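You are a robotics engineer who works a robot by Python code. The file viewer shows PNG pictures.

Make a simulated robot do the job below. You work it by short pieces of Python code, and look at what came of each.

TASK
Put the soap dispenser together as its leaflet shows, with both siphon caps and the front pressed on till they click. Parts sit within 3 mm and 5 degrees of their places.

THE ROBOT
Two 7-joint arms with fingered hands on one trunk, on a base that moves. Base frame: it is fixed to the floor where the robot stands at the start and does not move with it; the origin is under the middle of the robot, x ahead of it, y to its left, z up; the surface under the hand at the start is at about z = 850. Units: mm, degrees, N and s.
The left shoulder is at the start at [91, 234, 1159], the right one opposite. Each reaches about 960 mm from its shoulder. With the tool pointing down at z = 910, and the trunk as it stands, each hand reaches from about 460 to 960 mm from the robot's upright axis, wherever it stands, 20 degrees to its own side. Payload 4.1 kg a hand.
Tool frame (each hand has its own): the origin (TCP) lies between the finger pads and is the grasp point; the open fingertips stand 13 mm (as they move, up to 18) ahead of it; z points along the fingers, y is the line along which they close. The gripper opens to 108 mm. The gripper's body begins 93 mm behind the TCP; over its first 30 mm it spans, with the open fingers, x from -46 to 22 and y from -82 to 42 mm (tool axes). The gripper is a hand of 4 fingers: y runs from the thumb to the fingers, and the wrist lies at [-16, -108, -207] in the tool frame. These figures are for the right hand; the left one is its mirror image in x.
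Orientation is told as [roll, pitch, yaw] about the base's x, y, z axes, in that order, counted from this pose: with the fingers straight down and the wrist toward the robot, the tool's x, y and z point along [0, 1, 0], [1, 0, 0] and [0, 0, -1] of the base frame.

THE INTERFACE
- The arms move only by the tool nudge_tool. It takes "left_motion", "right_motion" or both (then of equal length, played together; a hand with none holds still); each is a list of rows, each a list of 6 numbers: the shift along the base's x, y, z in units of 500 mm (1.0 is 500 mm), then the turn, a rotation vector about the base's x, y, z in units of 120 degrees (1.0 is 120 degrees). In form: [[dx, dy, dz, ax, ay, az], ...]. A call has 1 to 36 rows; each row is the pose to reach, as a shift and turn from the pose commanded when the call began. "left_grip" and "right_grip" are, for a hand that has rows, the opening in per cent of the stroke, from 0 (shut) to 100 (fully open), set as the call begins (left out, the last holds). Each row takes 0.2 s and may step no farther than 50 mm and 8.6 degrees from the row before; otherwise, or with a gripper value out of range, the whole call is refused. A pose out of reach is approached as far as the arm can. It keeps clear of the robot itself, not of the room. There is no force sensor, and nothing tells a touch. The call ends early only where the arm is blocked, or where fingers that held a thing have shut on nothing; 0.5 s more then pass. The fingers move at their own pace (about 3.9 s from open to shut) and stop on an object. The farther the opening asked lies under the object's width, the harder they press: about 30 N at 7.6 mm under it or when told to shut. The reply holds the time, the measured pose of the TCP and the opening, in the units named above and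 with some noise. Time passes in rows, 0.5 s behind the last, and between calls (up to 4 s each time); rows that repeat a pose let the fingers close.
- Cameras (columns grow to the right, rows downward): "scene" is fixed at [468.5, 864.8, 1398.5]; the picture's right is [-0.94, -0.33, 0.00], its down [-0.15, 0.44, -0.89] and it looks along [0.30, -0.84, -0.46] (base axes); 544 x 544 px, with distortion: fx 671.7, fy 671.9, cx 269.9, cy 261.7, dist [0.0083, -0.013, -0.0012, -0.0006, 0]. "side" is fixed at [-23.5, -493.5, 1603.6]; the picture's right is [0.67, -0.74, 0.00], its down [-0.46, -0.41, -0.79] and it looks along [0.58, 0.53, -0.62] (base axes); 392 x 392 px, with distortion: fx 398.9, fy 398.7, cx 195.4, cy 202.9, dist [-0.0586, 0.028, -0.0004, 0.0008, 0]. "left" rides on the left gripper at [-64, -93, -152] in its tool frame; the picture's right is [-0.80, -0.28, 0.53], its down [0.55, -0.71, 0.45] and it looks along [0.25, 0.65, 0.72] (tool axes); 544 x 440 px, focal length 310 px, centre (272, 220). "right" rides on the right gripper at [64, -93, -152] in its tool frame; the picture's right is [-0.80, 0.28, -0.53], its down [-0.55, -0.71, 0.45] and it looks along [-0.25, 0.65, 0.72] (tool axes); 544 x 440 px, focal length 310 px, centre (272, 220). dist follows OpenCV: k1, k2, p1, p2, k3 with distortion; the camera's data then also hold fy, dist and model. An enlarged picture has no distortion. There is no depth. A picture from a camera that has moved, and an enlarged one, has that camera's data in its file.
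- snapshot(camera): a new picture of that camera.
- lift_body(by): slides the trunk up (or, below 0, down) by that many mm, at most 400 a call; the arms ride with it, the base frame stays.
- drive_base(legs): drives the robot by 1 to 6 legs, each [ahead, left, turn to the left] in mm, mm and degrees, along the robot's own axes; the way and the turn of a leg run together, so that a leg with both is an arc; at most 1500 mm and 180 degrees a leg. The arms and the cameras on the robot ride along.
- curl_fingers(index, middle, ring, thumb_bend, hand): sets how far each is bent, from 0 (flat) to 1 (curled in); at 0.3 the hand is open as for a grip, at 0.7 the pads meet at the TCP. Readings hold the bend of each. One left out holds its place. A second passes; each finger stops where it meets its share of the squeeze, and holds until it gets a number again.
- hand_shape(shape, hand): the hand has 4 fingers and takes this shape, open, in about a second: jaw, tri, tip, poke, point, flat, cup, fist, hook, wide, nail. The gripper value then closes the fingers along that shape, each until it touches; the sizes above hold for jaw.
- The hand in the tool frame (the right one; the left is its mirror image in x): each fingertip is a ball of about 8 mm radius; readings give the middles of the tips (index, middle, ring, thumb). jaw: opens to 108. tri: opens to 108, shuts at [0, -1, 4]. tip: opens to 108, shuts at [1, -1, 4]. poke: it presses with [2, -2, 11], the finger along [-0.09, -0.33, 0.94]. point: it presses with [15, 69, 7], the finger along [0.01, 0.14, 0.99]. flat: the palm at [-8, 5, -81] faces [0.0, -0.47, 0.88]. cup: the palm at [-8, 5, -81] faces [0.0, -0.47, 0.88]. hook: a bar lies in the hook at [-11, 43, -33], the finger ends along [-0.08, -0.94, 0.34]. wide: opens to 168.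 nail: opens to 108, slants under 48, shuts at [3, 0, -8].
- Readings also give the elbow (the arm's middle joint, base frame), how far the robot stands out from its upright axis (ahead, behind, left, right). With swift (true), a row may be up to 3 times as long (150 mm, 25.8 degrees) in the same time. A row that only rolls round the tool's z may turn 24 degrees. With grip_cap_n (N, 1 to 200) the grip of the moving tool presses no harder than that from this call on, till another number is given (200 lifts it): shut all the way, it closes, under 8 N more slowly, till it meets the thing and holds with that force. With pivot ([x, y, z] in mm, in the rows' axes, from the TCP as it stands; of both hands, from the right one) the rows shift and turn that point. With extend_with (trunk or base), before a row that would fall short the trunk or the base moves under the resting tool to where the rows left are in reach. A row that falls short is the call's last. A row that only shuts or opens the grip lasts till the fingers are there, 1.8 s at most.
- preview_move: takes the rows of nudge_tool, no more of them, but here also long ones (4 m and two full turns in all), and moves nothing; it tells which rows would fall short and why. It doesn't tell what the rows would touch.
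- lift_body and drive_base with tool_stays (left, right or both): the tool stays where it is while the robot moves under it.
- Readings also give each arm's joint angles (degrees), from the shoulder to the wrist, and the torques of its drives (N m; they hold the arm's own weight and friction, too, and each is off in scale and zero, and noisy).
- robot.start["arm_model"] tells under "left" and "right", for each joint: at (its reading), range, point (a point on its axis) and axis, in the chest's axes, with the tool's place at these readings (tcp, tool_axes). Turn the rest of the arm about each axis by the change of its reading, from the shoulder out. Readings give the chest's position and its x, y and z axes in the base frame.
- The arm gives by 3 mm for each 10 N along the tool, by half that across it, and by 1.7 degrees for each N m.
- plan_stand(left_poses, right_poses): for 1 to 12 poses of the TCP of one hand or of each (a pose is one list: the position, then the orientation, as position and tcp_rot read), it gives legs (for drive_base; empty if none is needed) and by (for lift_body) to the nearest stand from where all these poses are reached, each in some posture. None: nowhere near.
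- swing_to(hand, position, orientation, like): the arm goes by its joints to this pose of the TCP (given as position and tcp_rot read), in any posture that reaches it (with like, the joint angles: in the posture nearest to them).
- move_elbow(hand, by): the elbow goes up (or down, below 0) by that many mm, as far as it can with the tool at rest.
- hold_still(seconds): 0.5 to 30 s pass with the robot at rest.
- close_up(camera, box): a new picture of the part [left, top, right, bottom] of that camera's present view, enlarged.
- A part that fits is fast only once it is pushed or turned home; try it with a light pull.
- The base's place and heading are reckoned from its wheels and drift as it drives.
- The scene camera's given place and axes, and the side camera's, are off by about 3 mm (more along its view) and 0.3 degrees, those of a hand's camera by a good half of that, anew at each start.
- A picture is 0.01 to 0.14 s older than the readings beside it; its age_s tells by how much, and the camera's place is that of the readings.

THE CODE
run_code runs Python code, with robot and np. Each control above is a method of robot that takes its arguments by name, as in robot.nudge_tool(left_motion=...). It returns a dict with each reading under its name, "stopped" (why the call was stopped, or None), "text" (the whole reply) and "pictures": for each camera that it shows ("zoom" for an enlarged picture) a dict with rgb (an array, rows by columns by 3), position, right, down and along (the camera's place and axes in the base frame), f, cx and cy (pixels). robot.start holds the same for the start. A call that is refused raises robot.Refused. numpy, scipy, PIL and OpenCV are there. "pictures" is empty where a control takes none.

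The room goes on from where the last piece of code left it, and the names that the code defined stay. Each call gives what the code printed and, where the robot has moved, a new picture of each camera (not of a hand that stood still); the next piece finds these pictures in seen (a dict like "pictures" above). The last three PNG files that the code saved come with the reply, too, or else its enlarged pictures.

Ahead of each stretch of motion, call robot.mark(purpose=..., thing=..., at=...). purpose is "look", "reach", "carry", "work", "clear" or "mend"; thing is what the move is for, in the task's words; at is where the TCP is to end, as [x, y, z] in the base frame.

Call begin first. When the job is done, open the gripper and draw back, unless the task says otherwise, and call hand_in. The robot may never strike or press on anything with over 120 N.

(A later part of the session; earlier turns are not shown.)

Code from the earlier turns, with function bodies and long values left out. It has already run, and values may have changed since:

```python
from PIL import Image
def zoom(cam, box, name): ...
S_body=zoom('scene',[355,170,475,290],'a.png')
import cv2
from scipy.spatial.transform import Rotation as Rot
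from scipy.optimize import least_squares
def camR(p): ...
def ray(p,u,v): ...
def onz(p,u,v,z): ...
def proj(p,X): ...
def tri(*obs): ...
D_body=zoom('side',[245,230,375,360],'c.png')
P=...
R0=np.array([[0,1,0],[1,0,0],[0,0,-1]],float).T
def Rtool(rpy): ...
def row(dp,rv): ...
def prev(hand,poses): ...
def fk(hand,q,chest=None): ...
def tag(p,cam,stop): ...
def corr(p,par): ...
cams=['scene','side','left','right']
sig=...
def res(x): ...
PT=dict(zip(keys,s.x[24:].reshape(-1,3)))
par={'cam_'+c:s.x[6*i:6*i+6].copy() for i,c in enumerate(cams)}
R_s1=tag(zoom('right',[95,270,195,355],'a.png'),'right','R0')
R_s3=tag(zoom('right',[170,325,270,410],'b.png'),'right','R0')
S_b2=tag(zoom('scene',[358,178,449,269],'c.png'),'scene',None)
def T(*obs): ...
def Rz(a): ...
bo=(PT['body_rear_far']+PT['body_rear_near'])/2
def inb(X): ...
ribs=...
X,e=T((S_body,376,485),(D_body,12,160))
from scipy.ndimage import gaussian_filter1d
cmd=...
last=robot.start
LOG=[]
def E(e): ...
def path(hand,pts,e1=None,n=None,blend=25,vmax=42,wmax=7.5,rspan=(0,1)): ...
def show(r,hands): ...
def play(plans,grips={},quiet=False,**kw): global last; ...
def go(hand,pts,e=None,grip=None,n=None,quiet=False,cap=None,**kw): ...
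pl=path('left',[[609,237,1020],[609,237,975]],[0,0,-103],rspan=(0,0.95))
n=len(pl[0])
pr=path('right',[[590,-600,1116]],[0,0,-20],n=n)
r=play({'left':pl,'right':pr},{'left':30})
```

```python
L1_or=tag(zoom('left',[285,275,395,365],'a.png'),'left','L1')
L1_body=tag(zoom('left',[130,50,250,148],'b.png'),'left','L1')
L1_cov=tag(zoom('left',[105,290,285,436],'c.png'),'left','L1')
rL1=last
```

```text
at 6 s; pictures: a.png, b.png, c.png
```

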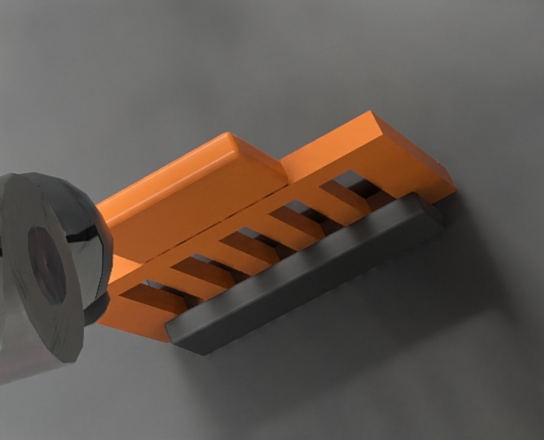

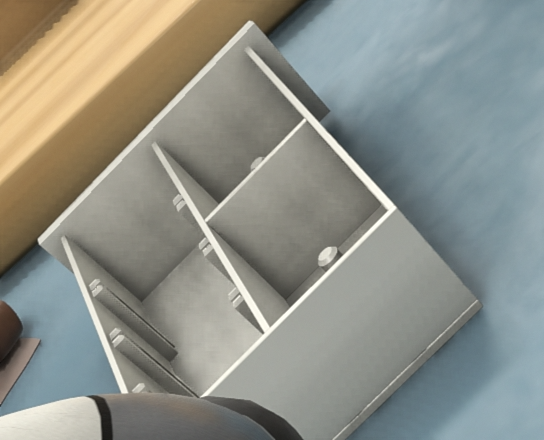

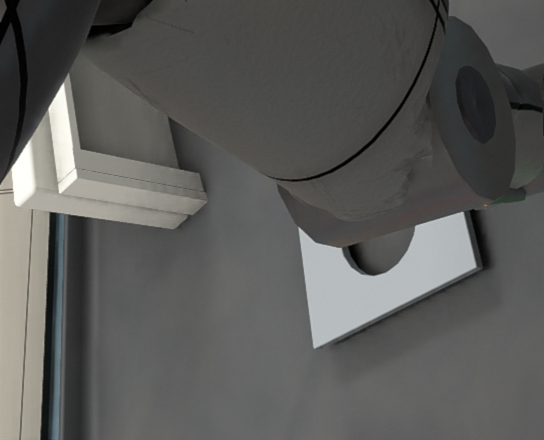

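```python
D_body2=tag(zoom('side',[310,280,380,350],'a.png'),'side',None)
D_tip=tag(zoom('side',[125,145,191,211],'b.png'),'side',None)
S_tip=tag(zoom('scene',[295,300,395,400],'c.png'),'scene',None)
```

```text
at 6 s; pictures: a.png, b.png, c.png
```

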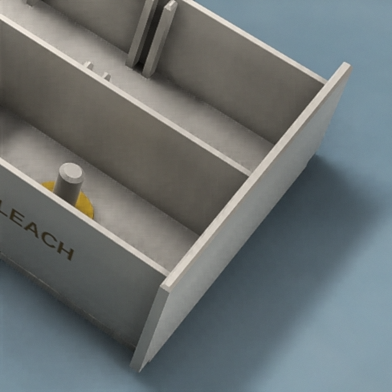

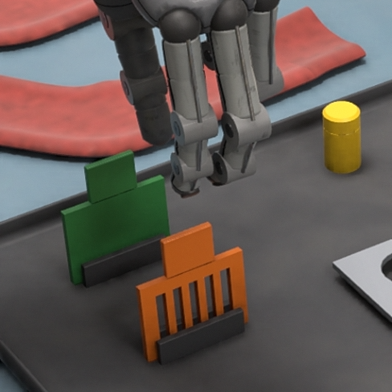

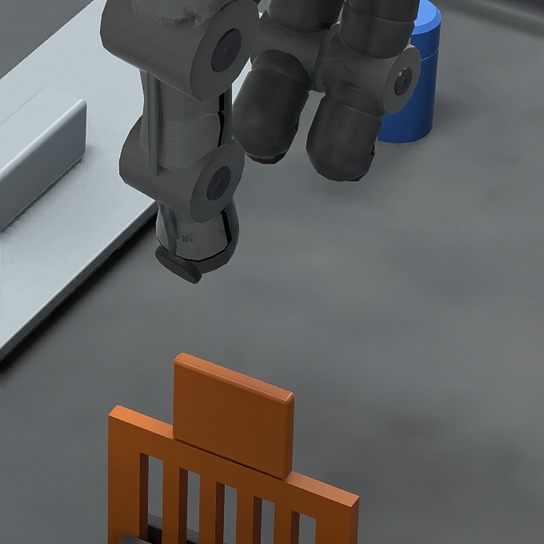

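```python
P['or_b+'].append((L1_or,384,136)); P['or_b-'].append((L1_or,371,110))
P['cov1'].append((L1_cov,313,348)); P['cov2'].append((L1_cov,476,267))
P['front_fr_a'].append((L1_cov,57,182)); P['front_foot_a'].append((L1_cov,206,192))
P['body_rear_near'].append((L1_body,396,207)); P['post1'].append((L1_body,327,256)); P['body_T'].append((L1_body,203,222)); P['body_T2'].append((L1_body,268,331))
P['flange_far']=[(S_body,171,72),(D_body2,351,65),(L1_body,38,240)]
P['flange_near']=[(S_body,512,119),(D_body2,170,289),(L1_body,249,20)]
P['post2'].append((D_body2,71,171))
P['body_bot']=[(S_body,376,485),(D_body,12,160),(L1_body,483,307)]
P['f3a']=ribs['f3a']+[(L1_body,97,289)]
def tipsW(r,h): return np.array(r[h+'_position'])+np.array(r[h+'_fingertips'])@Rtool(r[h+'_tcp_rot']).T
tw=tipsW(rL1,'left')
L1_tip=tag(zoom('left',[225,210,315,283],'a.png'),'left','L1')
print(proj(corr(S_tip,par),tw),proj(corr(D_tip,par),tw),proj(corr(L1_tip,par),tw),proj(L1_tip,tw))
KN=[]
stops=['L0','L1','R0']
def BA(verbose=True):
    global par,PT
    keys=list(P); names=['cam_'+c for c in cams]+['st_'+s for s in stops]; m=6*len(names)
    def res(x):
        par={c:x[6*i:6*i+6] for i,c in enumerate(names)}
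        out=[par['cam_'+c]/sig[c] for c in cams]+[par['st_'+s]/[.3,.3,.3,.06,.06,.06] for s in stops]
        X=x[m:].reshape(-1,3); cache={}
        for k,Xk in zip(keys,X):
            for p,u,v in P[k]:
                if id(p) not in cache: cache[id(p)]=corr(p,par)
                out.append((proj(cache[id(p)],Xk)[0]-[u,v])/1.0)
        for Xk,p,u,v,sg in KN: out.append((proj(corr(p,par),Xk)[0]-[u,v])/sg)
        return np.concatenate(out)
    x0=np.r_[np.zeros(m),np.concatenate([tri(*P[k])[0] for k in keys])]
    s=least_squares(res,x0,loss='soft_l1')
    par={c:s.x[6*i:6*i+6].copy() for i,c in enumerate(names)}
    PT=dict(zip(keys,s.x[m:].reshape(-1,3)))
    for k in par: print(k,par[k])
    print('rms',np.sqrt(np.mean(s.fun[m:]**2)),np.abs(s.fun[m:]).max())
    if verbose:
        for k in keys: print(k,PT[k])
BA()
print(proj(corr(S_tip,par),tw),proj(corr(D_tip,par),tw),proj(corr(L1_tip,par),tw))
```

```text
[[337.49 160.55]
 [254.97 136.94]
 [127.97 -89.27]
 [194.11 244.4 ]] [[184.61 181.75]
 [219.25 169.59]
 [210.44  16.11]
 [156.37 130.78]] [[ 366.25  265.82]
 [ 223.67  363.29]
 [-329.    509.09]
 [ 421.96  708.77]] [[ 358.05  243.98]
 [ 218.62  340.4 ]
 [-321.21  474.06]
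 [ 412.06  673.48]]
cam_scene [ 1.64 -1.54 -0.48 -0.04 -0.39  0.24]
cam_side [ 0.63 -0.07 -2.82  0.08 -0.09 -0.04]
cam_left [-1.38 -2.28  4.12  0.07  0.01 -0.13]
cam_right [-0.97  1.9   0.19 -0.2   0.06  0.06]
st_L0 [-0.03 -0.02  0.05  0.    0.01 -0.01]
st_L1 [-0.01 -0.02 -0.02  0.   -0.01 -0.  ]
st_R0 [-0.03  0.04  0.   -0.02  0.01  0.01]
rms 1.3754776918988203 16.486530185754646
or_a+ [639.12 232.78 903.27]
or_a- [638.22 228.88 903.1 ]
or_b+ [581.22 246.3  903.32]
or_b- [580.21 242.46 903.71]
or_taba [623.11 235.43 924.6 ]
or_tabb [596.4  241.94 924.84]
gr_a+ [657.26 309.7  903.15]
gr_a- [656.28 306.3  903.03]
gr_b+ [599.18 323.98 903.62]
gr_b- [598.35 320.46 903.71]
gr_taba [641.2  313.03 924.96]
gr_tabb [614.55 319.54 925.17]
cov1 [758.85 207.33 867.21]
cov2 [696.77 222.46 866.61]
cov3 [641.95   0.65 866.29]
cov4 [704.19 -14.92 866.48]
blue [617.85  23.84 892.57]
body_rear_far [ 667.1  -166.04  903.66]
body_rear_near [ 537.88 -159.18  904.02]
body_T [ 596.03 -281.45  904.13]
body_T2 [ 602.5  -164.73  903.85]
post1 [ 568.17 -219.69  883.41]
post2 [ 562.02 -339.49  883.5 ]
flange_far [ 663.97 -404.2   909.9 ]
front_top_a [804.28 127.49 925.99]
front_top_b [800.84 -27.5  926.67]
front_fr_a [790.78 129.11 917.5 ]
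front_fr_b [787.3  -28.16 916.76]
front_foot_a [791.83 127.04 856.77]
yellow [778.87 294.15 893.34]
front_foot_b [787.57 -16.81 858.51]
flange_near [ 517.45 -397.52  909.7 ]
body_bot [ 538.07 -159.18  852.48]
f3a [ 653.44 -325.56  901.77]
[[341.89 160.53]
 [259.27 137.04]
 [131.64 -89.09]
 [198.49 244.72]] [[183.39 182.8 ]
 [217.99 170.64]
 [209.09  17.33]
 [155.16 131.93]] [[ 372.13  272.48]
 [ 229.25  369.94]
 [-321.89  518.41]
 [ 428.92  717.01]]
at 6 s; pictures: a.png
```

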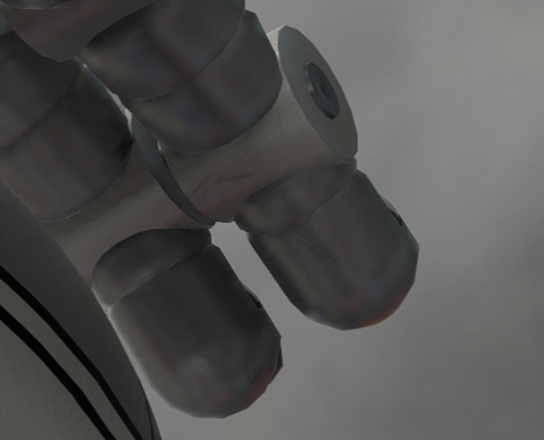

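```python
for k in P:
    for p,u,v in P[k]:
        e=proj(corr(p,par),PT[k])[0]-[u,v]
        if np.abs(e).max()>2: print(k,p['cam'],p['stop'],e)
P['front_foot_a']=P['front_foot_a'][:3]
KN=[(tw[0],L1_tip,350,262,8),(tw[1],L1_tip,212,352,8),(tw[0],S_tip,340,151,5),(tw[1],S_tip,263,134,5),(tw[3],D_tip,155,128,3)]
BA(False)
for k in ['or_a+','or_a-','or_b+','or_b-','or_taba','or_tabb','body_bot','post1']: print(k,PT[k])
print(np.mean([PT[k] for k in ['or_a+','or_a-','or_b+','or_b-']],0))
print(fk('left',rL1['left_joint angles'],rL1)[0])
```

```text
front_fr_a left L1 [16.49 -2.69]
front_foot_a left L1 [-0.02  8.22]
cam_scene [ 1.   -0.32 -1.46 -0.09 -0.37  0.19]
cam_side [ 0.49  0.77 -2.46  0.04 -0.09 -0.03]
cam_left [-0.13 -0.97  5.57  0.11 -0.01 -0.14]
cam_right [-1.73  2.53  1.47 -0.24  0.05  0.05]
st_L0 [-0.09 -0.03  0.03  0.   -0.01 -0.01]
st_L1 [ 0.09  0.01  0.    0.01  0.01 -0.01]
st_R0 [-0.04  0.04  0.02 -0.02  0.01  0.01]
rms 1.2171935785692414 16.025875093558682
or_a+ [639.18 233.05 900.89]
or_a- [638.28 229.14 900.72]
or_b+ [581.22 246.53 900.99]
or_b- [580.2  242.69 901.38]
or_taba [623.15 235.67 922.28]
or_tabb [596.4  242.16 922.54]
body_bot [ 537.95 -159.3   850.23]
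post1 [ 568.1  -219.87  881.19]
[609.72 237.85 901.  ]
[603.61 237.86 978.01]
at 6 s; pictures: none, as the robot has not moved
```

```python
P['front_fr_a']=P['front_fr_a'][:3]
def meas(h): return np.array(last[h+'_position'],float),np.array(last[h+'_tcp_rot'],float)
def off(h): 
    p,e=meas(h); return cmd[h][0]-p, cmd[h][1]-e
def gom(h,pts,e=None,**kw):
    dp,de=off(h)
    if np.ndim(pts)==1: pts=[pts]
    return go(h,[np.array(p)+dp for p in pts],None if e is None else np.array(e)+de,**kw)
r=gom('left',[609.7,238,916],[0,0,-103.1],grip=18,n=5)
z=tag(zoom('left',[225,215,375,336],'a.png'),'left','L2'); L2_or=z
z=zoom('scene',[295,330,395,430],'b.png')
```

```text
t 7.5 stopped None chest [5.0, -0.7, 1141.1]
left cmd [611.6 236.2 915.6] [   0.3   -0.2 -103.2] meas [611.8, 236.8, 917.0] [-0.3, -0.2, -102.9] open 17.9
  tips [[-9.1, 16.3, 3.6], [9.8, 15.3, 4.1], [26.7, -8.1, -59.3], [0.2, -17.5, 3.3]] 
  q [53.6, 56.6, -35.8, 97.8, 108.6, -87.3, -54.9] tau [20.22, 12.19, 9.0, 2.33, -0.08, 0.45, 0.11]
at 8 s; pictures: scene, left, side, a.png, b.png
```

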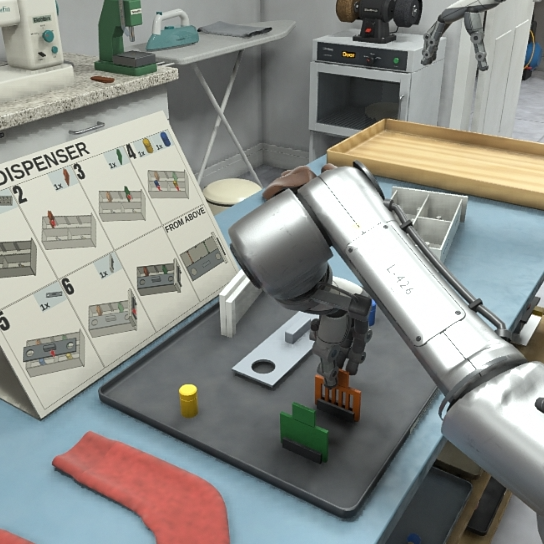

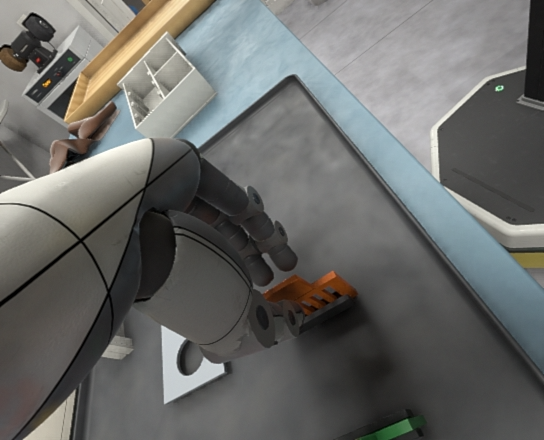

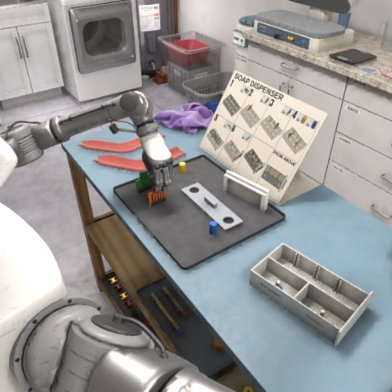

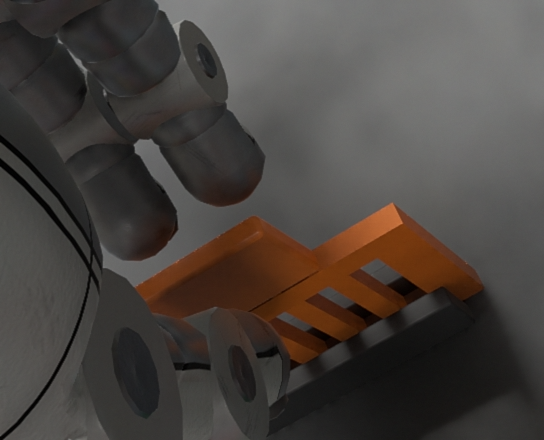

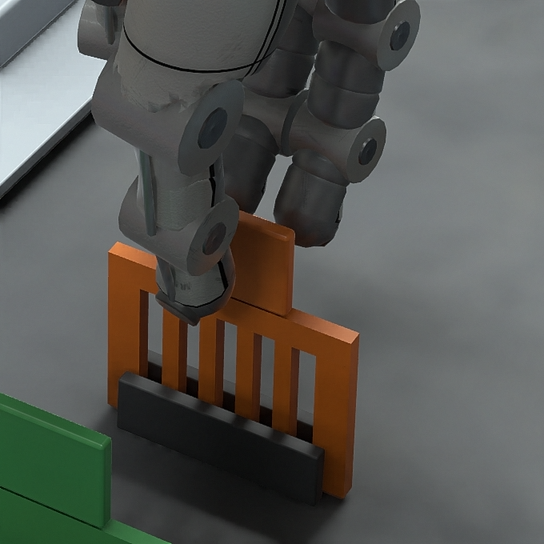

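```python
rL2=last
print(proj(corr(L2_or,par),[PT['or_b+'],PT['or_b-']]))
P['or_b+'].append((L2_or,404,224)); P['or_b-'].append((L2_or,393,203)); stops.append('L2')
BA(False)
c=np.mean([PT[k] for k in ['or_a+','or_a-','or_b+','or_b-']],0); print(c)
p,e=meas('left'); print(Rtool(e).T@(c-p), [Rtool(e).T@(PT[k]-p) for k in ['or_taba','or_tabb','or_b+','or_b-']])
print(proj(corr(tag(z,'scene',None),par),tipsW(last,'left')))
```

```text
[[400.58 223.3 ]
 [390.33 202.14]]
cam_scene [ 0.86  0.17 -1.92 -0.06 -0.35  0.2 ]
cam_side [ 0.71  0.79 -4.47  0.02 -0.1  -0.  ]
cam_left [-0.25 -1.4   4.8   0.07  0.   -0.1 ]
cam_right [-1.24  2.96  1.18 -0.26  0.06  0.05]
st_L0 [-0.06 -0.04  0.09  0.01 -0.   -0.  ]
st_L1 [ 0.21 -0.01 -0.08 -0.    0.02 -0.01]
st_R0 [-0.03  0.05  0.02 -0.02  0.01  0.01]
st_L2 [-0.13  0.01  0.02 -0.   -0.02  0.  ]
rms 0.5511631532830991 1.9772429613623785
[609.51 237.92 900.81]
[-2.4  -0.64 16.2 ] [array([11.11, -1.43, -5.19]), array([-16.46,  -1.8 ,  -5.31]), array([-32.19,  -2.78,  16.39]), array([-32.29,   1.21,  15.97])]
[[297.   212.99]
 [218.17 190.05]
 [105.16 -23.11]
 [186.66 279.6 ]]
at 8 s; pictures: none, as the robot has not moved
```

```python
r=go('left',[609.4,237.2,915.2],[0.3,-0.1,-103.2],grip=0,n=5)
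z=tag(zoom('left',[225,215,375,336],'a.png'),'left','L3')
z=zoom('scene',[295,330,395,430],'b.png')
```

```text
t 9.8 stopped None chest [4.9, -1.1, 1141.1]
left cmd [609.4 237.2 915.2] [   0.3   -0.1 -103.2] meas [608.5, 236.5, 917.3] [0.4, 0.0, -102.8] open 0.1
  tips [[-13.8, 5.0, 4.0], [9.8, 6.4, 3.0], [26.4, -4.7, -71.3], [-0.8, -8.0, 3.0]] 
  q [53.2, 57.0, -35.6, 98.7, 108.3, -86.9, -54.8] tau [19.07, 12.18, 9.13, 1.42, -0.29, -0.18, 0.09]
at 10 s; pictures: scene, left, side, a.png, b.png
```

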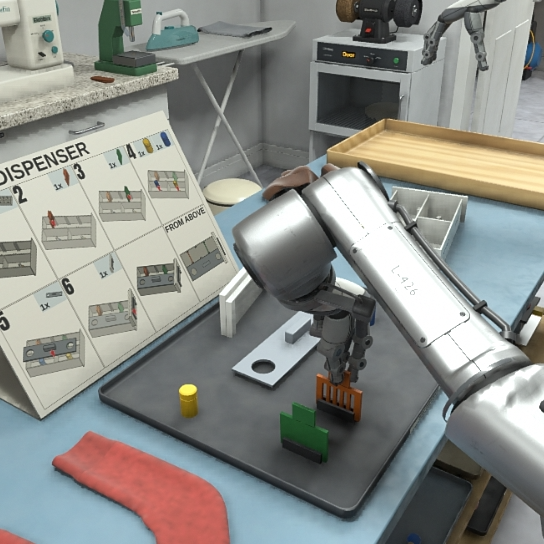

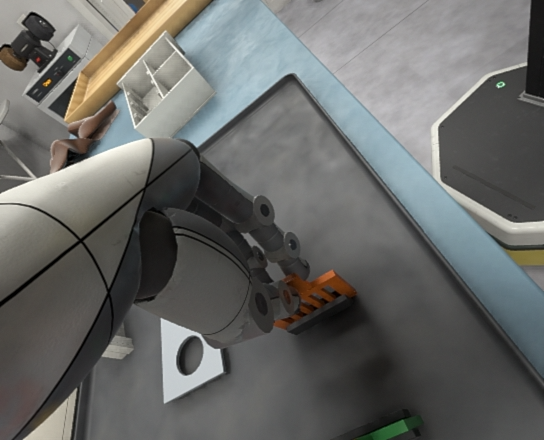

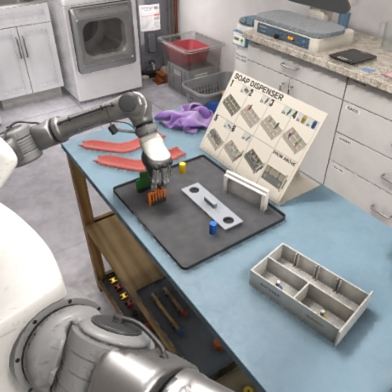

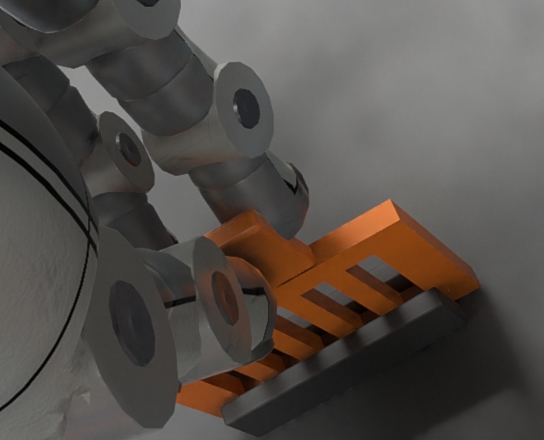

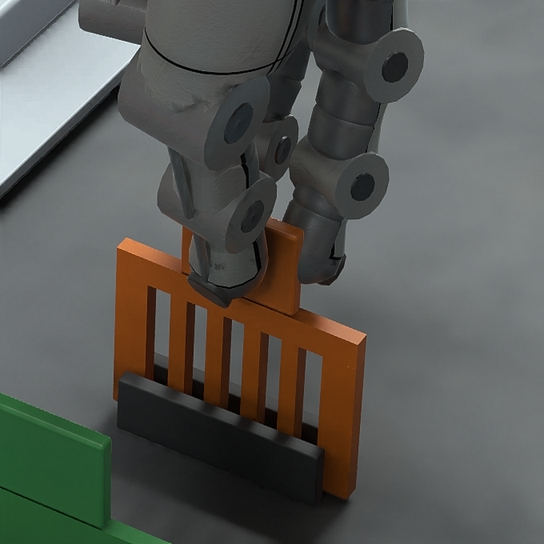

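```python
robot.mark(purpose='carry',thing='orange grille',at=[632,-214,916])
r=go('left',[609,236.5,985],[0.2,0,-103],cap=15,n=6)
H_or=tag(zoom('left',[255,245,375,342],'a.png'),'left','L4'); rL4=last
S_orh=tag(zoom('scene',[295,305,395,405],'b.png'),'scene',None)
D_orh=tag(zoom('side',[122,143,188,209],'c.png'),'side',None)
```

```text
t 11.5 stopped None chest [5.0, -0.8, 1141.1]
left cmd [609.  236.5 985. ] [   0.2    0.  -103. ] meas [606.3, 235.9, 985.7] [0.2, 0.0, -103.0] open 0.1
  tips [[-9.9, 5.2, 3.3], [9.1, 6.6, 4.0], [26.9, -4.5, -71.4], [-0.8, -8.0, 3.0]] 
  q [58.7, 58.4, -33.0, 98.7, 112.7, -91.4, -50.5] tau [20.0, 11.68, 9.42, 1.45, -0.04, 0.52, 0.11]
at 12 s; pictures: scene, left, side, a.png, b.png, c.png
```

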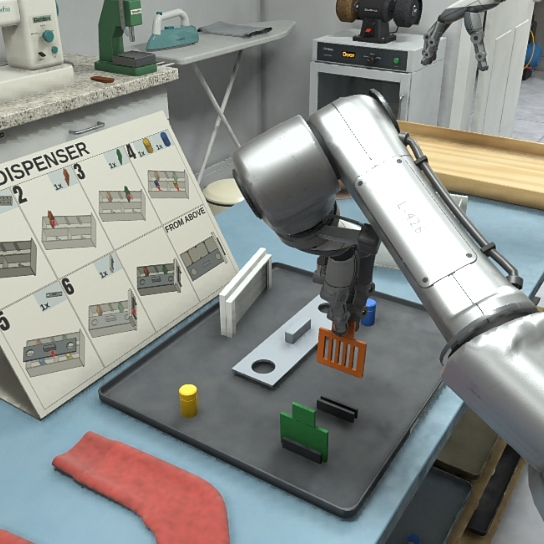

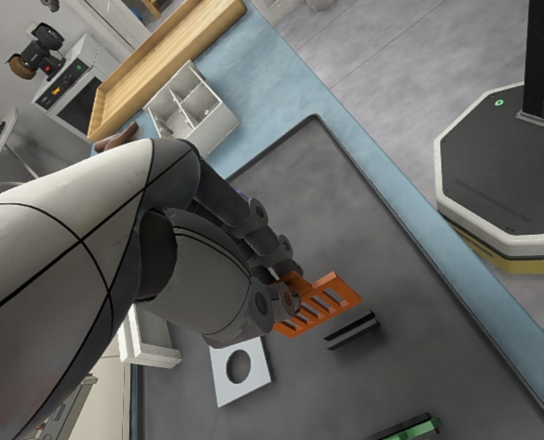

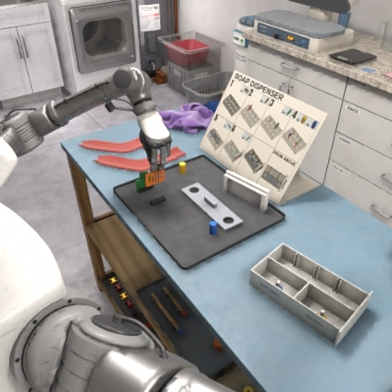

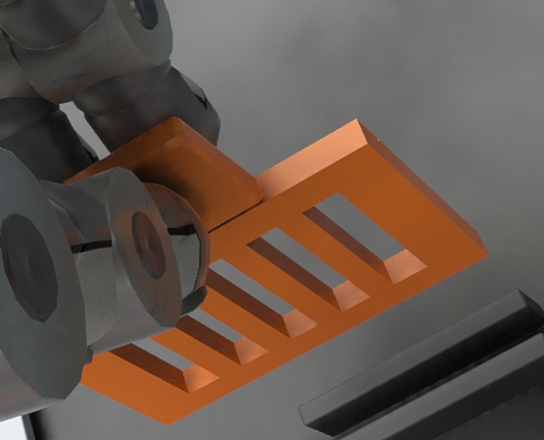

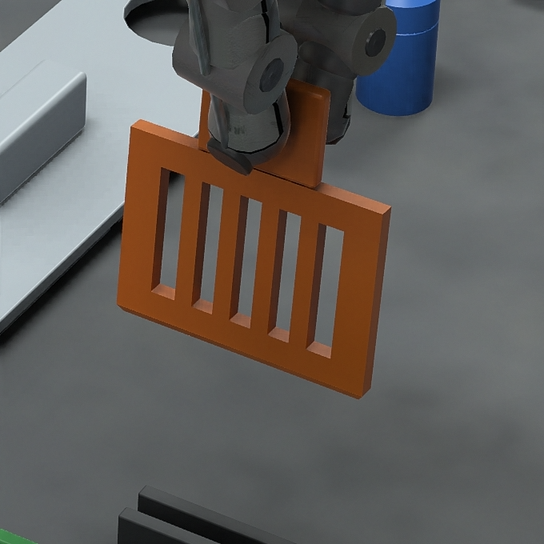

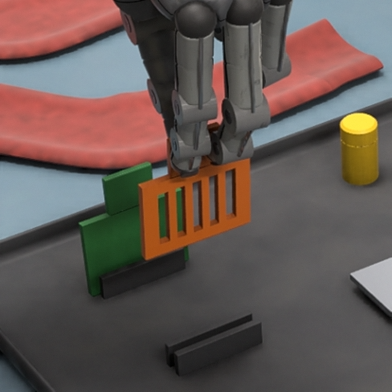

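```python
def fitpose(model,obs,x0,dims0=(),dsig=None,verbose=True,prior=None):
    pc={id(p):corr(p,par) for k,p,u,v in obs}
    def res(x):
        M=model(*x[6:]); R=E(x[3:6]).as_matrix()
        out=[proj(pc[id(p)],x[:3]+R@np.array(M[k],float))[0]-[u,v] for k,p,u,v in obs]
        if dsig is not None: out.append((x[6:]-dims0)/dsig)
        if prior is not None: out.append((x[:6]-np.array(x0))/np.array(prior))
        return np.concatenate(out)
    s=least_squares(res,np.r_[x0,dims0],loss='soft_l1')
    if verbose:
        print('fit',s.x,'rms',round(float(np.sqrt(np.mean(s.fun**2))),2))
        for i,(k,p,u,v) in enumerate(obs):
            e=s.fun[2*i:2*i+2]
            if np.abs(e).max()>2.5: print('   ',k,p['cam'],e)
    return s.x
def plateM(w=29.8,h=44.5,t=2.0):
    M={}
    for a,sx in (('a',1),('b',-1)):
        for b,sy in (('+',1),('-',-1)):
            M[a+b]=[sx*w,sy*t,0]; M[a+b+'l']=[sx*w,sy*t,-h]
    return M
oS=[('a+',S_orh,131,127),('a-',S_orh,139,119),('b+',S_orh,384,214),('b-',S_orh,391,206),('a+l',S_orh,116,304),('b+l',S_orh,363,396),('b-l',S_orh,371,386)]
oD=[('a+',D_orh,247,158),('a-',D_orh,250,161),('b+',D_orh,138,184),('b-',D_orh,141,187),('b-l',D_orh,145,259),('a-l',D_orh,250,223)]
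oH=[('b+',H_or,366,144),('b-',H_or,357,118),('a+l',H_or,166,425),('b+l',H_or,487,255)]
x=fitpose(plateM,oS+oD+oH,[606,236,970,0,0,-13],[29.8,44.5,2],np.array([1,2,.3]))
x2=fitpose(lambda:plateM(*x[6:]),oS+oD,x[:6]); x3=fitpose(lambda:plateM(*x[6:]),oS,x[:6]); x4=fitpose(lambda:plateM(*x[6:]),oH,x[:6])
def inhand(x,r,h):
    Rt=Rtool(r[h+'_tcp_rot']); return Rt.T@(x[:3]-np.array(r[h+'_position'])), Rt.T@E(x[3:6]).as_matrix()
def toolfor(ih,pos,e):
    Rt=E(e).as_matrix()@ih[1].T
    return np.array(pos)-Rt@ih[0], Rot.from_matrix(Rt@R0.T).as_euler('xyz',degrees=True)
ih=inhand(x,rL4,'left'); print(ih[0]); print(toolfor(ih,[632,-213.5,900],[0,0,-3]))
```

```text
fit [606.36 237.84 969.51   4.04   0.53 -14.4   29.98  44.16   1.82] rms 3.07
    a+l scene [ 4.59 -0.46]
    b+l scene [ 4.37 -0.56]
    b-l scene [4.22 1.58]
    a+ side [-0.35 -9.89]
    a- side [ 0.32 -9.09]
    b+ left [-2.05  2.99]
    b- left [-3.27  6.37]
    a+l left [-3.57  3.44]
fit [606.7  237.92 969.6    4.97   0.46 -14.55] rms 2.91
    b-l scene [0.59 3.04]
    a+ side [  0.1  -10.41]
    a- side [ 0.76 -9.51]
fit [607.45 234.17 966.96   5.1    0.04 -13.69] rms 0.63
fit [606.12 235.24 965.37   5.18  -0.12 -14.27] rms 1.11
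    b- left [-0.44  2.53]
[-0.43 -1.91 16.19]
(array([ 632.23, -214.27,  916.28]), array([  0.64,  -4.05, -91.6 ]))
at 12 s; pictures: none, as the robot has not moved
```

```python
x=fitpose(plateM,oS+oD[2:]+oH,[606,236,970,0,0,-13],[29.8,44.5,2],np.array([1,2,.3]))
ih=inhand(x,rL4,'left')
bo=(PT['body_rear_far']+PT['body_rear_near'])/2; print(bo,(PT['flange_far']+PT['flange_near'])/2)
d=bo-(PT['flange_far']+PT['flange_near'])/2; byaw=np.degrees(np.arctan2(-d[0],d[1])); print(byaw)
slot1=bo+Rz(byaw)@[32,-49.2,0]; print(slot1)
tp,te=toolfor(ih,slot1+[0,0,56],[0,0,byaw]); print(tp,te)
pl=path('left',[[tp[0],tp[1]+20,1000],tp],te); print(len(pl[0]))
t=robot.preview_move(left_motion=pl[0])['text']; print(t)
if t.startswith('every'): r=play({'left':pl})
```

```text
fit [606.21 238.58 970.08   3.42  -0.03 -13.61  29.83  44.63   1.81] rms 2.28
    a+l scene [ 3.59 -0.09]
    b+l scene [ 3.89 -0.33]
    b-l scene [3.51 1.59]
    b+ left [-0.63  3.33]
    b- left [-2.34  6.77]
    a+l left [-2.8   6.61]
[ 602.19 -163.36  901.39] [ 590.34 -402.26  907.4 ]
-2.839408224301546
[ 631.72 -214.09  901.39]
[ 632.36 -215.77  973.14] [  0.14  -3.42 -92.23]
15
every row is in reach
left fingertips at the last pose, as now bent (base frame): [[622.0, -221.0, 971.0], [639.0, -223.0, 971.0], [658.0, -208.0, 1045.0], [630.0, -208.0, 971.0]]
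t 15.0 stopped None chest [5.0, -3.5, 1141.1]
left cmd [ 632.36 -215.77  973.14] [  0.14  -3.42 -92.23] meas [630.9, -217.5, 971.7] [0.2, -3.2, -92.4] open 1.0
  tips [[-9.9, 5.2, 3.3], [9.6, 6.1, 4.1], [26.9, -4.5, -71.4], [-0.8, -8.0, 3.0]] 
  q [80.3, 11.9, -52.3, 76.7, 85.9, -68.9, -18.6] tau [23.28, 6.33, 9.08, 2.33, -0.68, 0.8, 0.09]
at 15 s; pictures: scene, left, side
```

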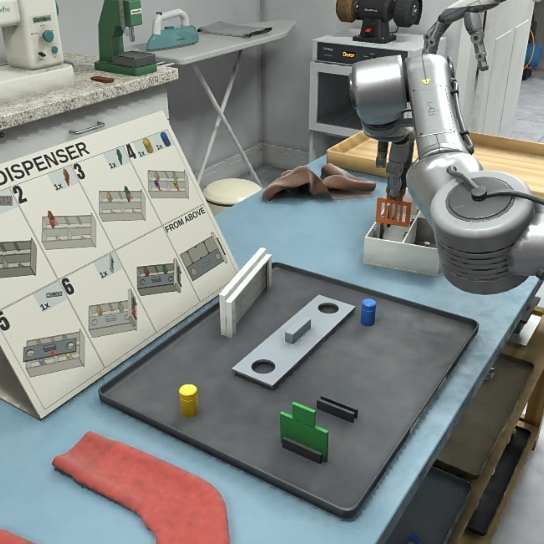

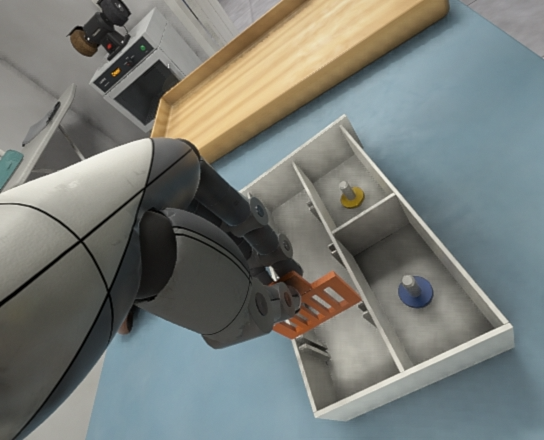

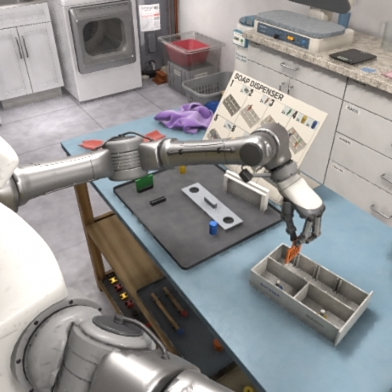

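```python
rL5=last
L5=tag(zoom('left',[255,258,395,371],'a.png'),'left','L5')
S5=tag(zoom('scene',[350,178,441,269],'b.png'),'scene',None)
D5=tag(zoom('side',[255,228,321,294],'c.png'),'side',None)
```

```text
at 15 s; pictures: a.png, b.png, c.png
```

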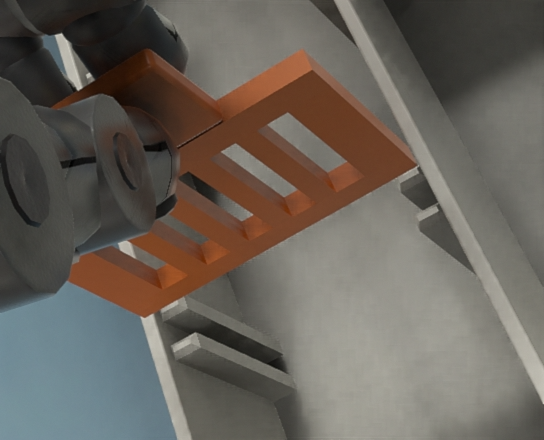

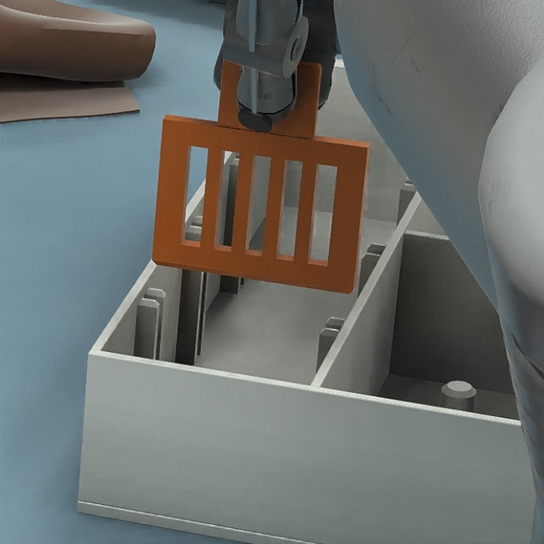

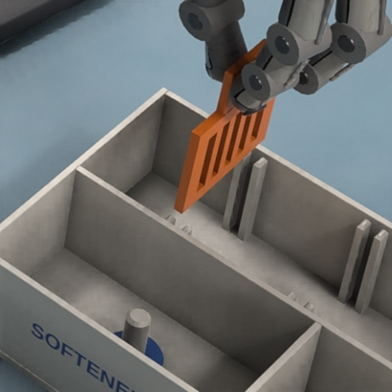

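```python
L5b=tag(zoom('left',[290,240,530,434],'a.png'),'left','L5')
L5c=tag(zoom('left',[230,105,430,267],'b.png'),'left','L5')
```

```text
at 15 s; pictures: a.png, b.png
```

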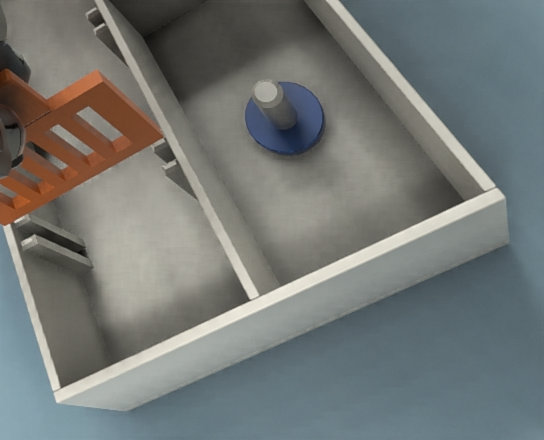

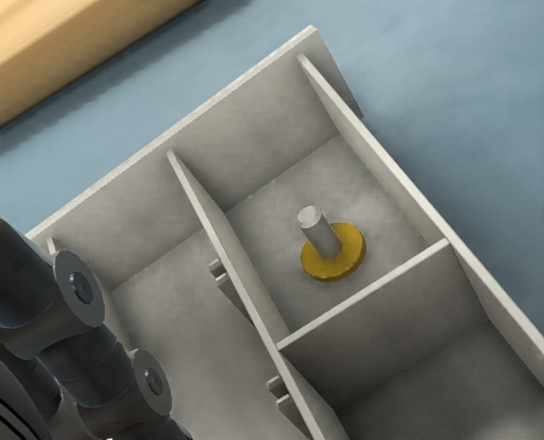

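```python
from scipy.sparse import lil_matrix
def BA(verbose=False):
    global par,PT
    keys=list(P); names=['cam_'+c for c in cams]+['st_'+s for s in stops]; m=6*len(names)
    pics={}
    for i,k in enumerate(keys):
        for p,u,v in P[k]: pics.setdefault(id(p),[p,[],[]]); pics[id(p)][1].append(i); pics[id(p)][2].append([u,v])
    def res(x):
        par={c:x[6*i:6*i+6] for i,c in enumerate(names)}
        out=[par['cam_'+c]/sig[c] for c in cams]+[par['st_'+s]/[.8,.8,.8,.15,.15,.15] for s in stops]
        X=x[m:].reshape(-1,3)
        for p,idx,uv in pics.values(): out.append((proj(corr(p,par),X[idx])-uv).ravel())
        for Xk,p,u,v,sg in KN:
            q=dict(p); q['stop']=None
            out.append((proj(corr(q,par),Xk)[0]-[u,v])/sg)
        return np.concatenate(out)
    x0=np.r_[np.concatenate([par.get(n,np.zeros(6)) for n in names]),np.concatenate([PT[k] if k in PT else tri(*P[k])[0] for k in keys])]
    s=least_squares(res,x0,loss='soft_l1',f_scale=1.5)
    par={c:s.x[6*i:6*i+6].copy() for i,c in enumerate(names)}
    PT=dict(zip(keys,s.x[m:].reshape(-1,3)))
    for k in par: print(k,par[k])
    print('rms',np.sqrt(np.mean(s.fun[m:]**2)))
    for k in P:
        for p,u,v in P[k]:
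            e=proj(corr(p,par),PT[k])[0]-[u,v]
            if np.abs(e).max()>2.2: print('  out',k,p['cam'],p['stop'],e)
stops.append('L5')
for k in ['f1a','f1b','n1a','n1b','f3b','n3a','n3b']: P[k]=list(ribs[k])
P['f1a']+=[(L5,184,344),(D5,244,153)]; P['f1b']+=[(L5,173,307),(D5,260,162)]
P['n3a'].append((L5c,223,278)); P['n3b'].append((L5c,214,262))
P['body_rear_far']+=[(L5b,55,403),(D5,164,87),(S5,89,353)]; P['body_rear_near'].append((L5b,506,197))
P['post1']+=[(L5b,266,91),(D5,138,317)]; P['post2'].append((L5c,310,214)); P['body_T'].append((L5c,276,347)); P['flange_near'].append((L5c,311,25))
BA()
o5=[('b+',L5,310,72),('b-',L5,302,49),('a+l',L5,145,317),('b+l',L5,417,165),
('a+',S5,163,119),('a-',S5,165,114),('b+',S5,368,147),('b-',S5,370,142),('a+l',S5,152,259),('b+l',S5,353,289),
('b+',D5,191,131),('b-',D5,199,135),('b+l',D5,175,207),('b-l',D5,183,211)]
x=fitpose(plateM,o5,[631,-215,956,0,0,-3],[29.8,44.5,2],np.array([1,2,.3]))
x2=fitpose(lambda:plateM(*x[6:]),o5[4:],x[:6]);x2=fitpose(lambda:plateM(*x[6:]),o5[:4],x[:6])
for k in ['f1a','f1b','n1a','n1b','f3a','f3b','n3a','n3b','body_rear_far','body_rear_near','post1','post2','flange_far','flange_near','body_bot']: print(k,PT[k])
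slot1=np.mean([PT[k] for k in ['f1a','f1b','n1a','n1b']],0); print('slot',slot1,'plate bottom',x[:3]+E(x[3:6]).apply([0,0,-46]))
```

```text
cam_scene [ 0.38 -0.86 -2.24 -0.13 -0.32  0.21]
cam_side [ 1.36  1.34 -6.28  0.04 -0.13  0.08]
cam_left [-0.21 -1.42  3.97  0.03  0.06 -0.05]
cam_right [-1.26  3.45  0.64 -0.13  0.07  0.03]
st_L0 [-0.45 -0.25  0.73  0.03 -0.01  0.  ]
st_L1 [-0.09 -0.43  0.22 -0.03  0.04 -0.02]
st_R0 [-0.26  0.49  0.06 -0.1   0.05  0.03]
st_L2 [-0.29 -0.14  0.09  0.02 -0.03  0.  ]
st_L5 [-0.42 -0.14 -0.6   0.09 -0.09 -0.01]
rms 0.6051132583782589
fit [ 629.42 -216.65  955.24    1.06    0.21   -2.39   29.69   44.05    2.06] rms 0.83
fit [ 629.12 -215.83  955.55    0.82   -0.19   -1.05] rms 0.76
fit [ 629.49 -216.7   955.4     1.21    0.33   -2.55] rms 0.7
f1a [ 658.83 -212.27  898.44]
f1b [ 658.44 -219.96  898.3 ]
n1a [ 604.73 -209.45  898.04]
n1b [ 603.81 -217.43  898.36]
f3a [ 652.93 -327.52  898.38]
f3b [ 652.64 -335.54  898.27]
n3a [ 598.32 -324.54  898.44]
n3b [ 597.94 -332.75  898.12]
body_rear_far [ 666.92 -166.63  900.98]
body_rear_near [ 537.03 -160.06  901.15]
post1 [ 567.3  -221.51  880.16]
post2 [ 560.89 -341.38  880.37]
flange_far [ 663.53 -406.5   906.49]
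flange_near [ 516.72 -399.59  906.26]
body_bot [ 537.2  -160.2   849.32]
slot [ 631.45 -214.78  898.28] plate bottom [ 629.29 -215.8   909.25]
at 15 s; pictures: none, as the robot has not moved
```

```python
ih=inhand(x,rL5,'left'); PD=x[6:].copy(); byaw=-2.9
def objpose(ih,h,r=None):
    r=r or last; Rt=Rtool(r[h+'_tcp_rot'])
    return np.r_[np.array(r[h+'_position'])+Rt@ih[0],Rot.from_matrix(Rt@ih[1]).as_euler('xyz',degrees=True)]
def over(p,name,pts=(),segs=(),st=None):
    q=dict(p)
    if st: q['stop']=st
    q=corr(q,par); im=cv2.resize(np.ascontiguousarray(p['rgb']),None,fx=1,fy=1)
    for a,b in segs:
        A,B=proj(q,[a,b]); cv2.line(im,tuple(int(round(v*16)) for v in A),tuple(int(round(v*16)) for v in B),(0,255,255),1,cv2.LINE_AA,4)
    for X in pts:
        u=proj(q,X)[0]; cv2.circle(im,tuple(int(round(v*16)) for v in u),20,(255,0,255),-1,cv2.LINE_AA,4)
    Image.fromarray(im).save(name)
def W(x,pts): return x[:3]+E(x[3:6]).apply(np.array(pts,float))
tp,te=toolfor(ih,[slot1[0],slot1[1],949.5],[0,0,byaw]); print(tp,te,off('left'))
dp,de=off('left')
r=go('left',tp+dp*[.7,.5,0],te+de*.5,n=4)
xo=objpose(ih,'left'); print(xo,W(xo,[0,0,-46])-slot1)
L6=tag(zoom('left',[255,258,395,371],'a.png'),'left','L5')
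over(L6,'a.png',list(W(xo,list(plateM(*PD).values())))+[PT[k] for k in ['f1a','f1b','n1a','n1b']])
```

```text
[ 632.88 -215.33  965.97] [  0.41  -4.26 -92.92] (array([1.46, 1.73, 1.44]), array([-0.06, -0.22,  0.17]))
t 16.4 stopped None chest [5.0, -3.5, 1141.1]
left cmd [ 633.9  -214.46  965.97] [  0.38  -4.37 -92.83] meas [632.9, -215.0, 964.9] [0.3, -4.4, -92.9] open 0.5
  tips [[-9.9, 5.2, 3.3], [9.6, 6.1, 4.1], [26.9, -4.5, -71.4], [-0.7, -8.9, 2.9]] 
  q [79.1, 12.2, -51.9, 76.7, 86.1, -68.2, -20.2] tau [24.56, 5.76, 8.86, 3.63, -0.57, 0.74, 0.15]
[ 631.44 -214.49  948.43   -0.14    0.11   -2.89] [-0.11  0.18  4.14]
at 16 s; pictures: scene, left, side, a.png
```

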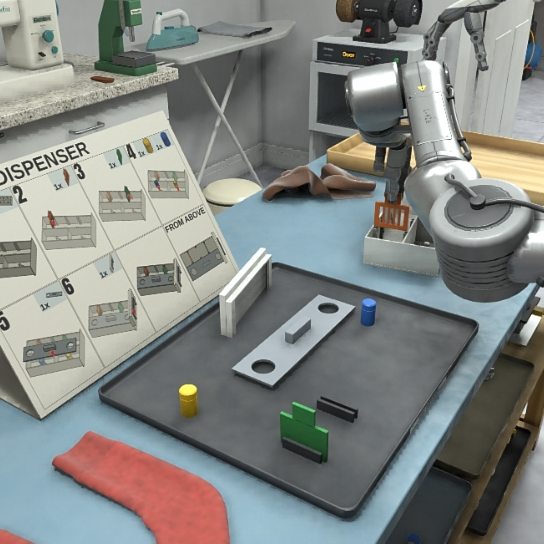

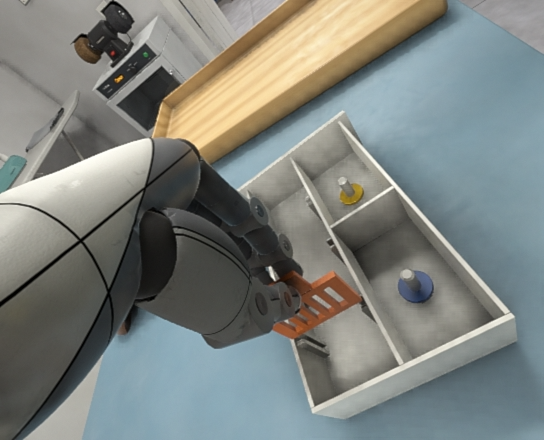

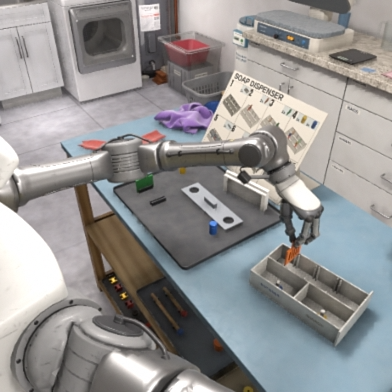

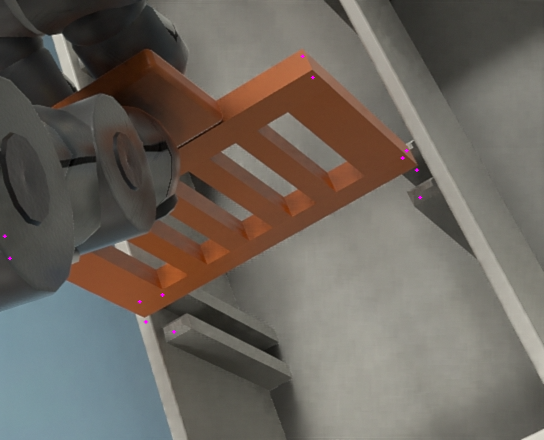

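```python
r=go('left',cmd['left'][0]+[0,-0.2,-14],n=5)
xo=objpose(ih,'left'); print(xo,W(xo,[0,0,-46])-slot1)
L6=tag(zoom('left',[255,258,395,371],'a.png'),'left','L5')
over(L6,'a.png',list(W(xo,list(plateM(*PD).values())))+[PT[k] for k in ['f1a','f1b','n1a','n1b']])
z=zoom('side',[255,228,321,294],'c.png')
```

```text
t 17.9 stopped None chest [4.9, -3.5, 1141.1]
left cmd [ 633.9  -214.66  951.97] [  0.38  -4.37 -92.83] meas [632.6, -214.9, 952.8] [0.4, -4.2, -93.0] open 0.4
  tips [[-9.9, 5.2, 3.3], [9.6, 6.1, 4.1], [26.9, -4.5, -71.4], [-0.7, -8.9, 2.9]] 
  q [78.2, 11.7, -52.5, 76.4, 85.5, -67.5, -20.7] tau [24.29, 6.19, 8.4, 3.64, -0.54, 0.74, 0.12]
[ 631.17 -214.33  936.33    0.06    0.01   -2.98] [-0.29  0.49 -7.96]
at 18 s; pictures: scene, left, side, a.png, c.png
```

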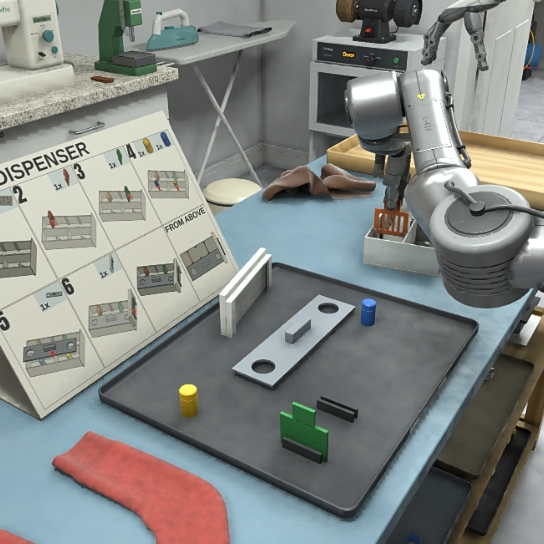

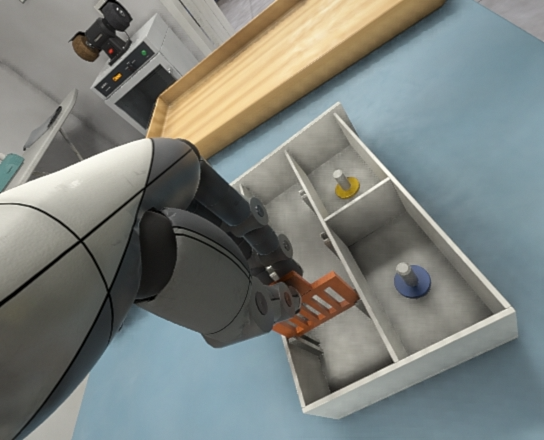

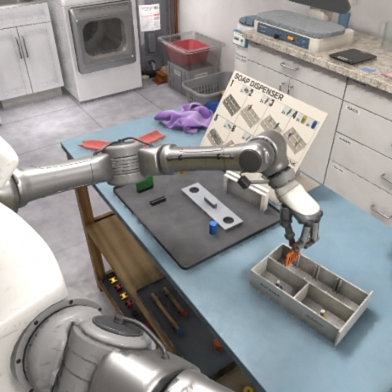

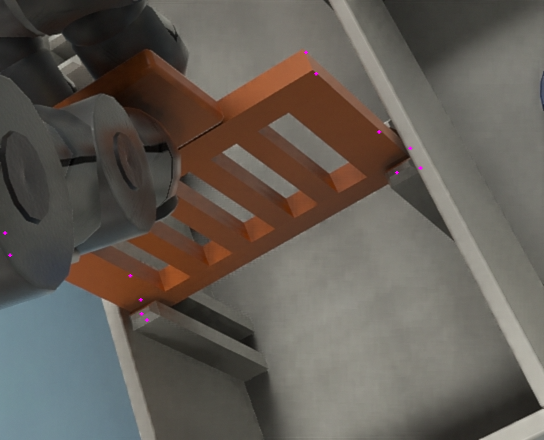

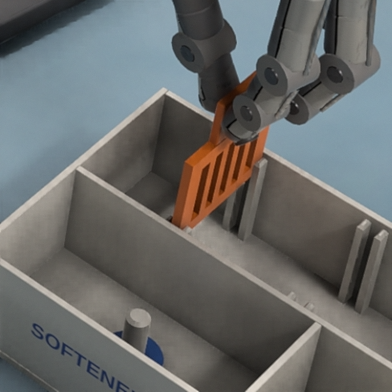

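```python
r=go('left',[633.7,-214.7,912.5],n=8)
xo=objpose(ih,'left'); print(xo,W(xo,[0,0,-46])-slot1)
L6=tag(zoom('left',[235,238,375,351],'a.png'),'left','L5')
over(L6,'a.png',list(W(xo,list(plateM(*PD).values())))+[PT[k] for k in ['f1a','f1b','n1a','n1b']])
z=zoom('side',[255,228,321,294],'c.png')
```

```text
t 20.1 stopped None chest [4.2, -3.0, 1140.8]
left cmd [ 633.7 -214.7  912.5] [  0.38  -4.37 -92.83] meas [632.4, -214.3, 916.3] [0.4, -4.5, -92.9] open 0.7
  tips [[-9.9, 5.2, 3.3], [9.6, 6.1, 4.1], [26.9, -4.5, -71.4], [-0.7, -8.6, 1.9]] 
  q [75.1, 11.0, -53.9, 76.0, 83.6, -65.4, -22.4] tau [20.25, 4.16, 5.93, 2.35, -0.43, -0.08, -0.02]
[ 630.97 -213.82  899.82   -0.24    0.01   -2.88] [ -0.5    0.76 -44.46]
at 20 s; pictures: scene, left, side, a.png, c.png
```

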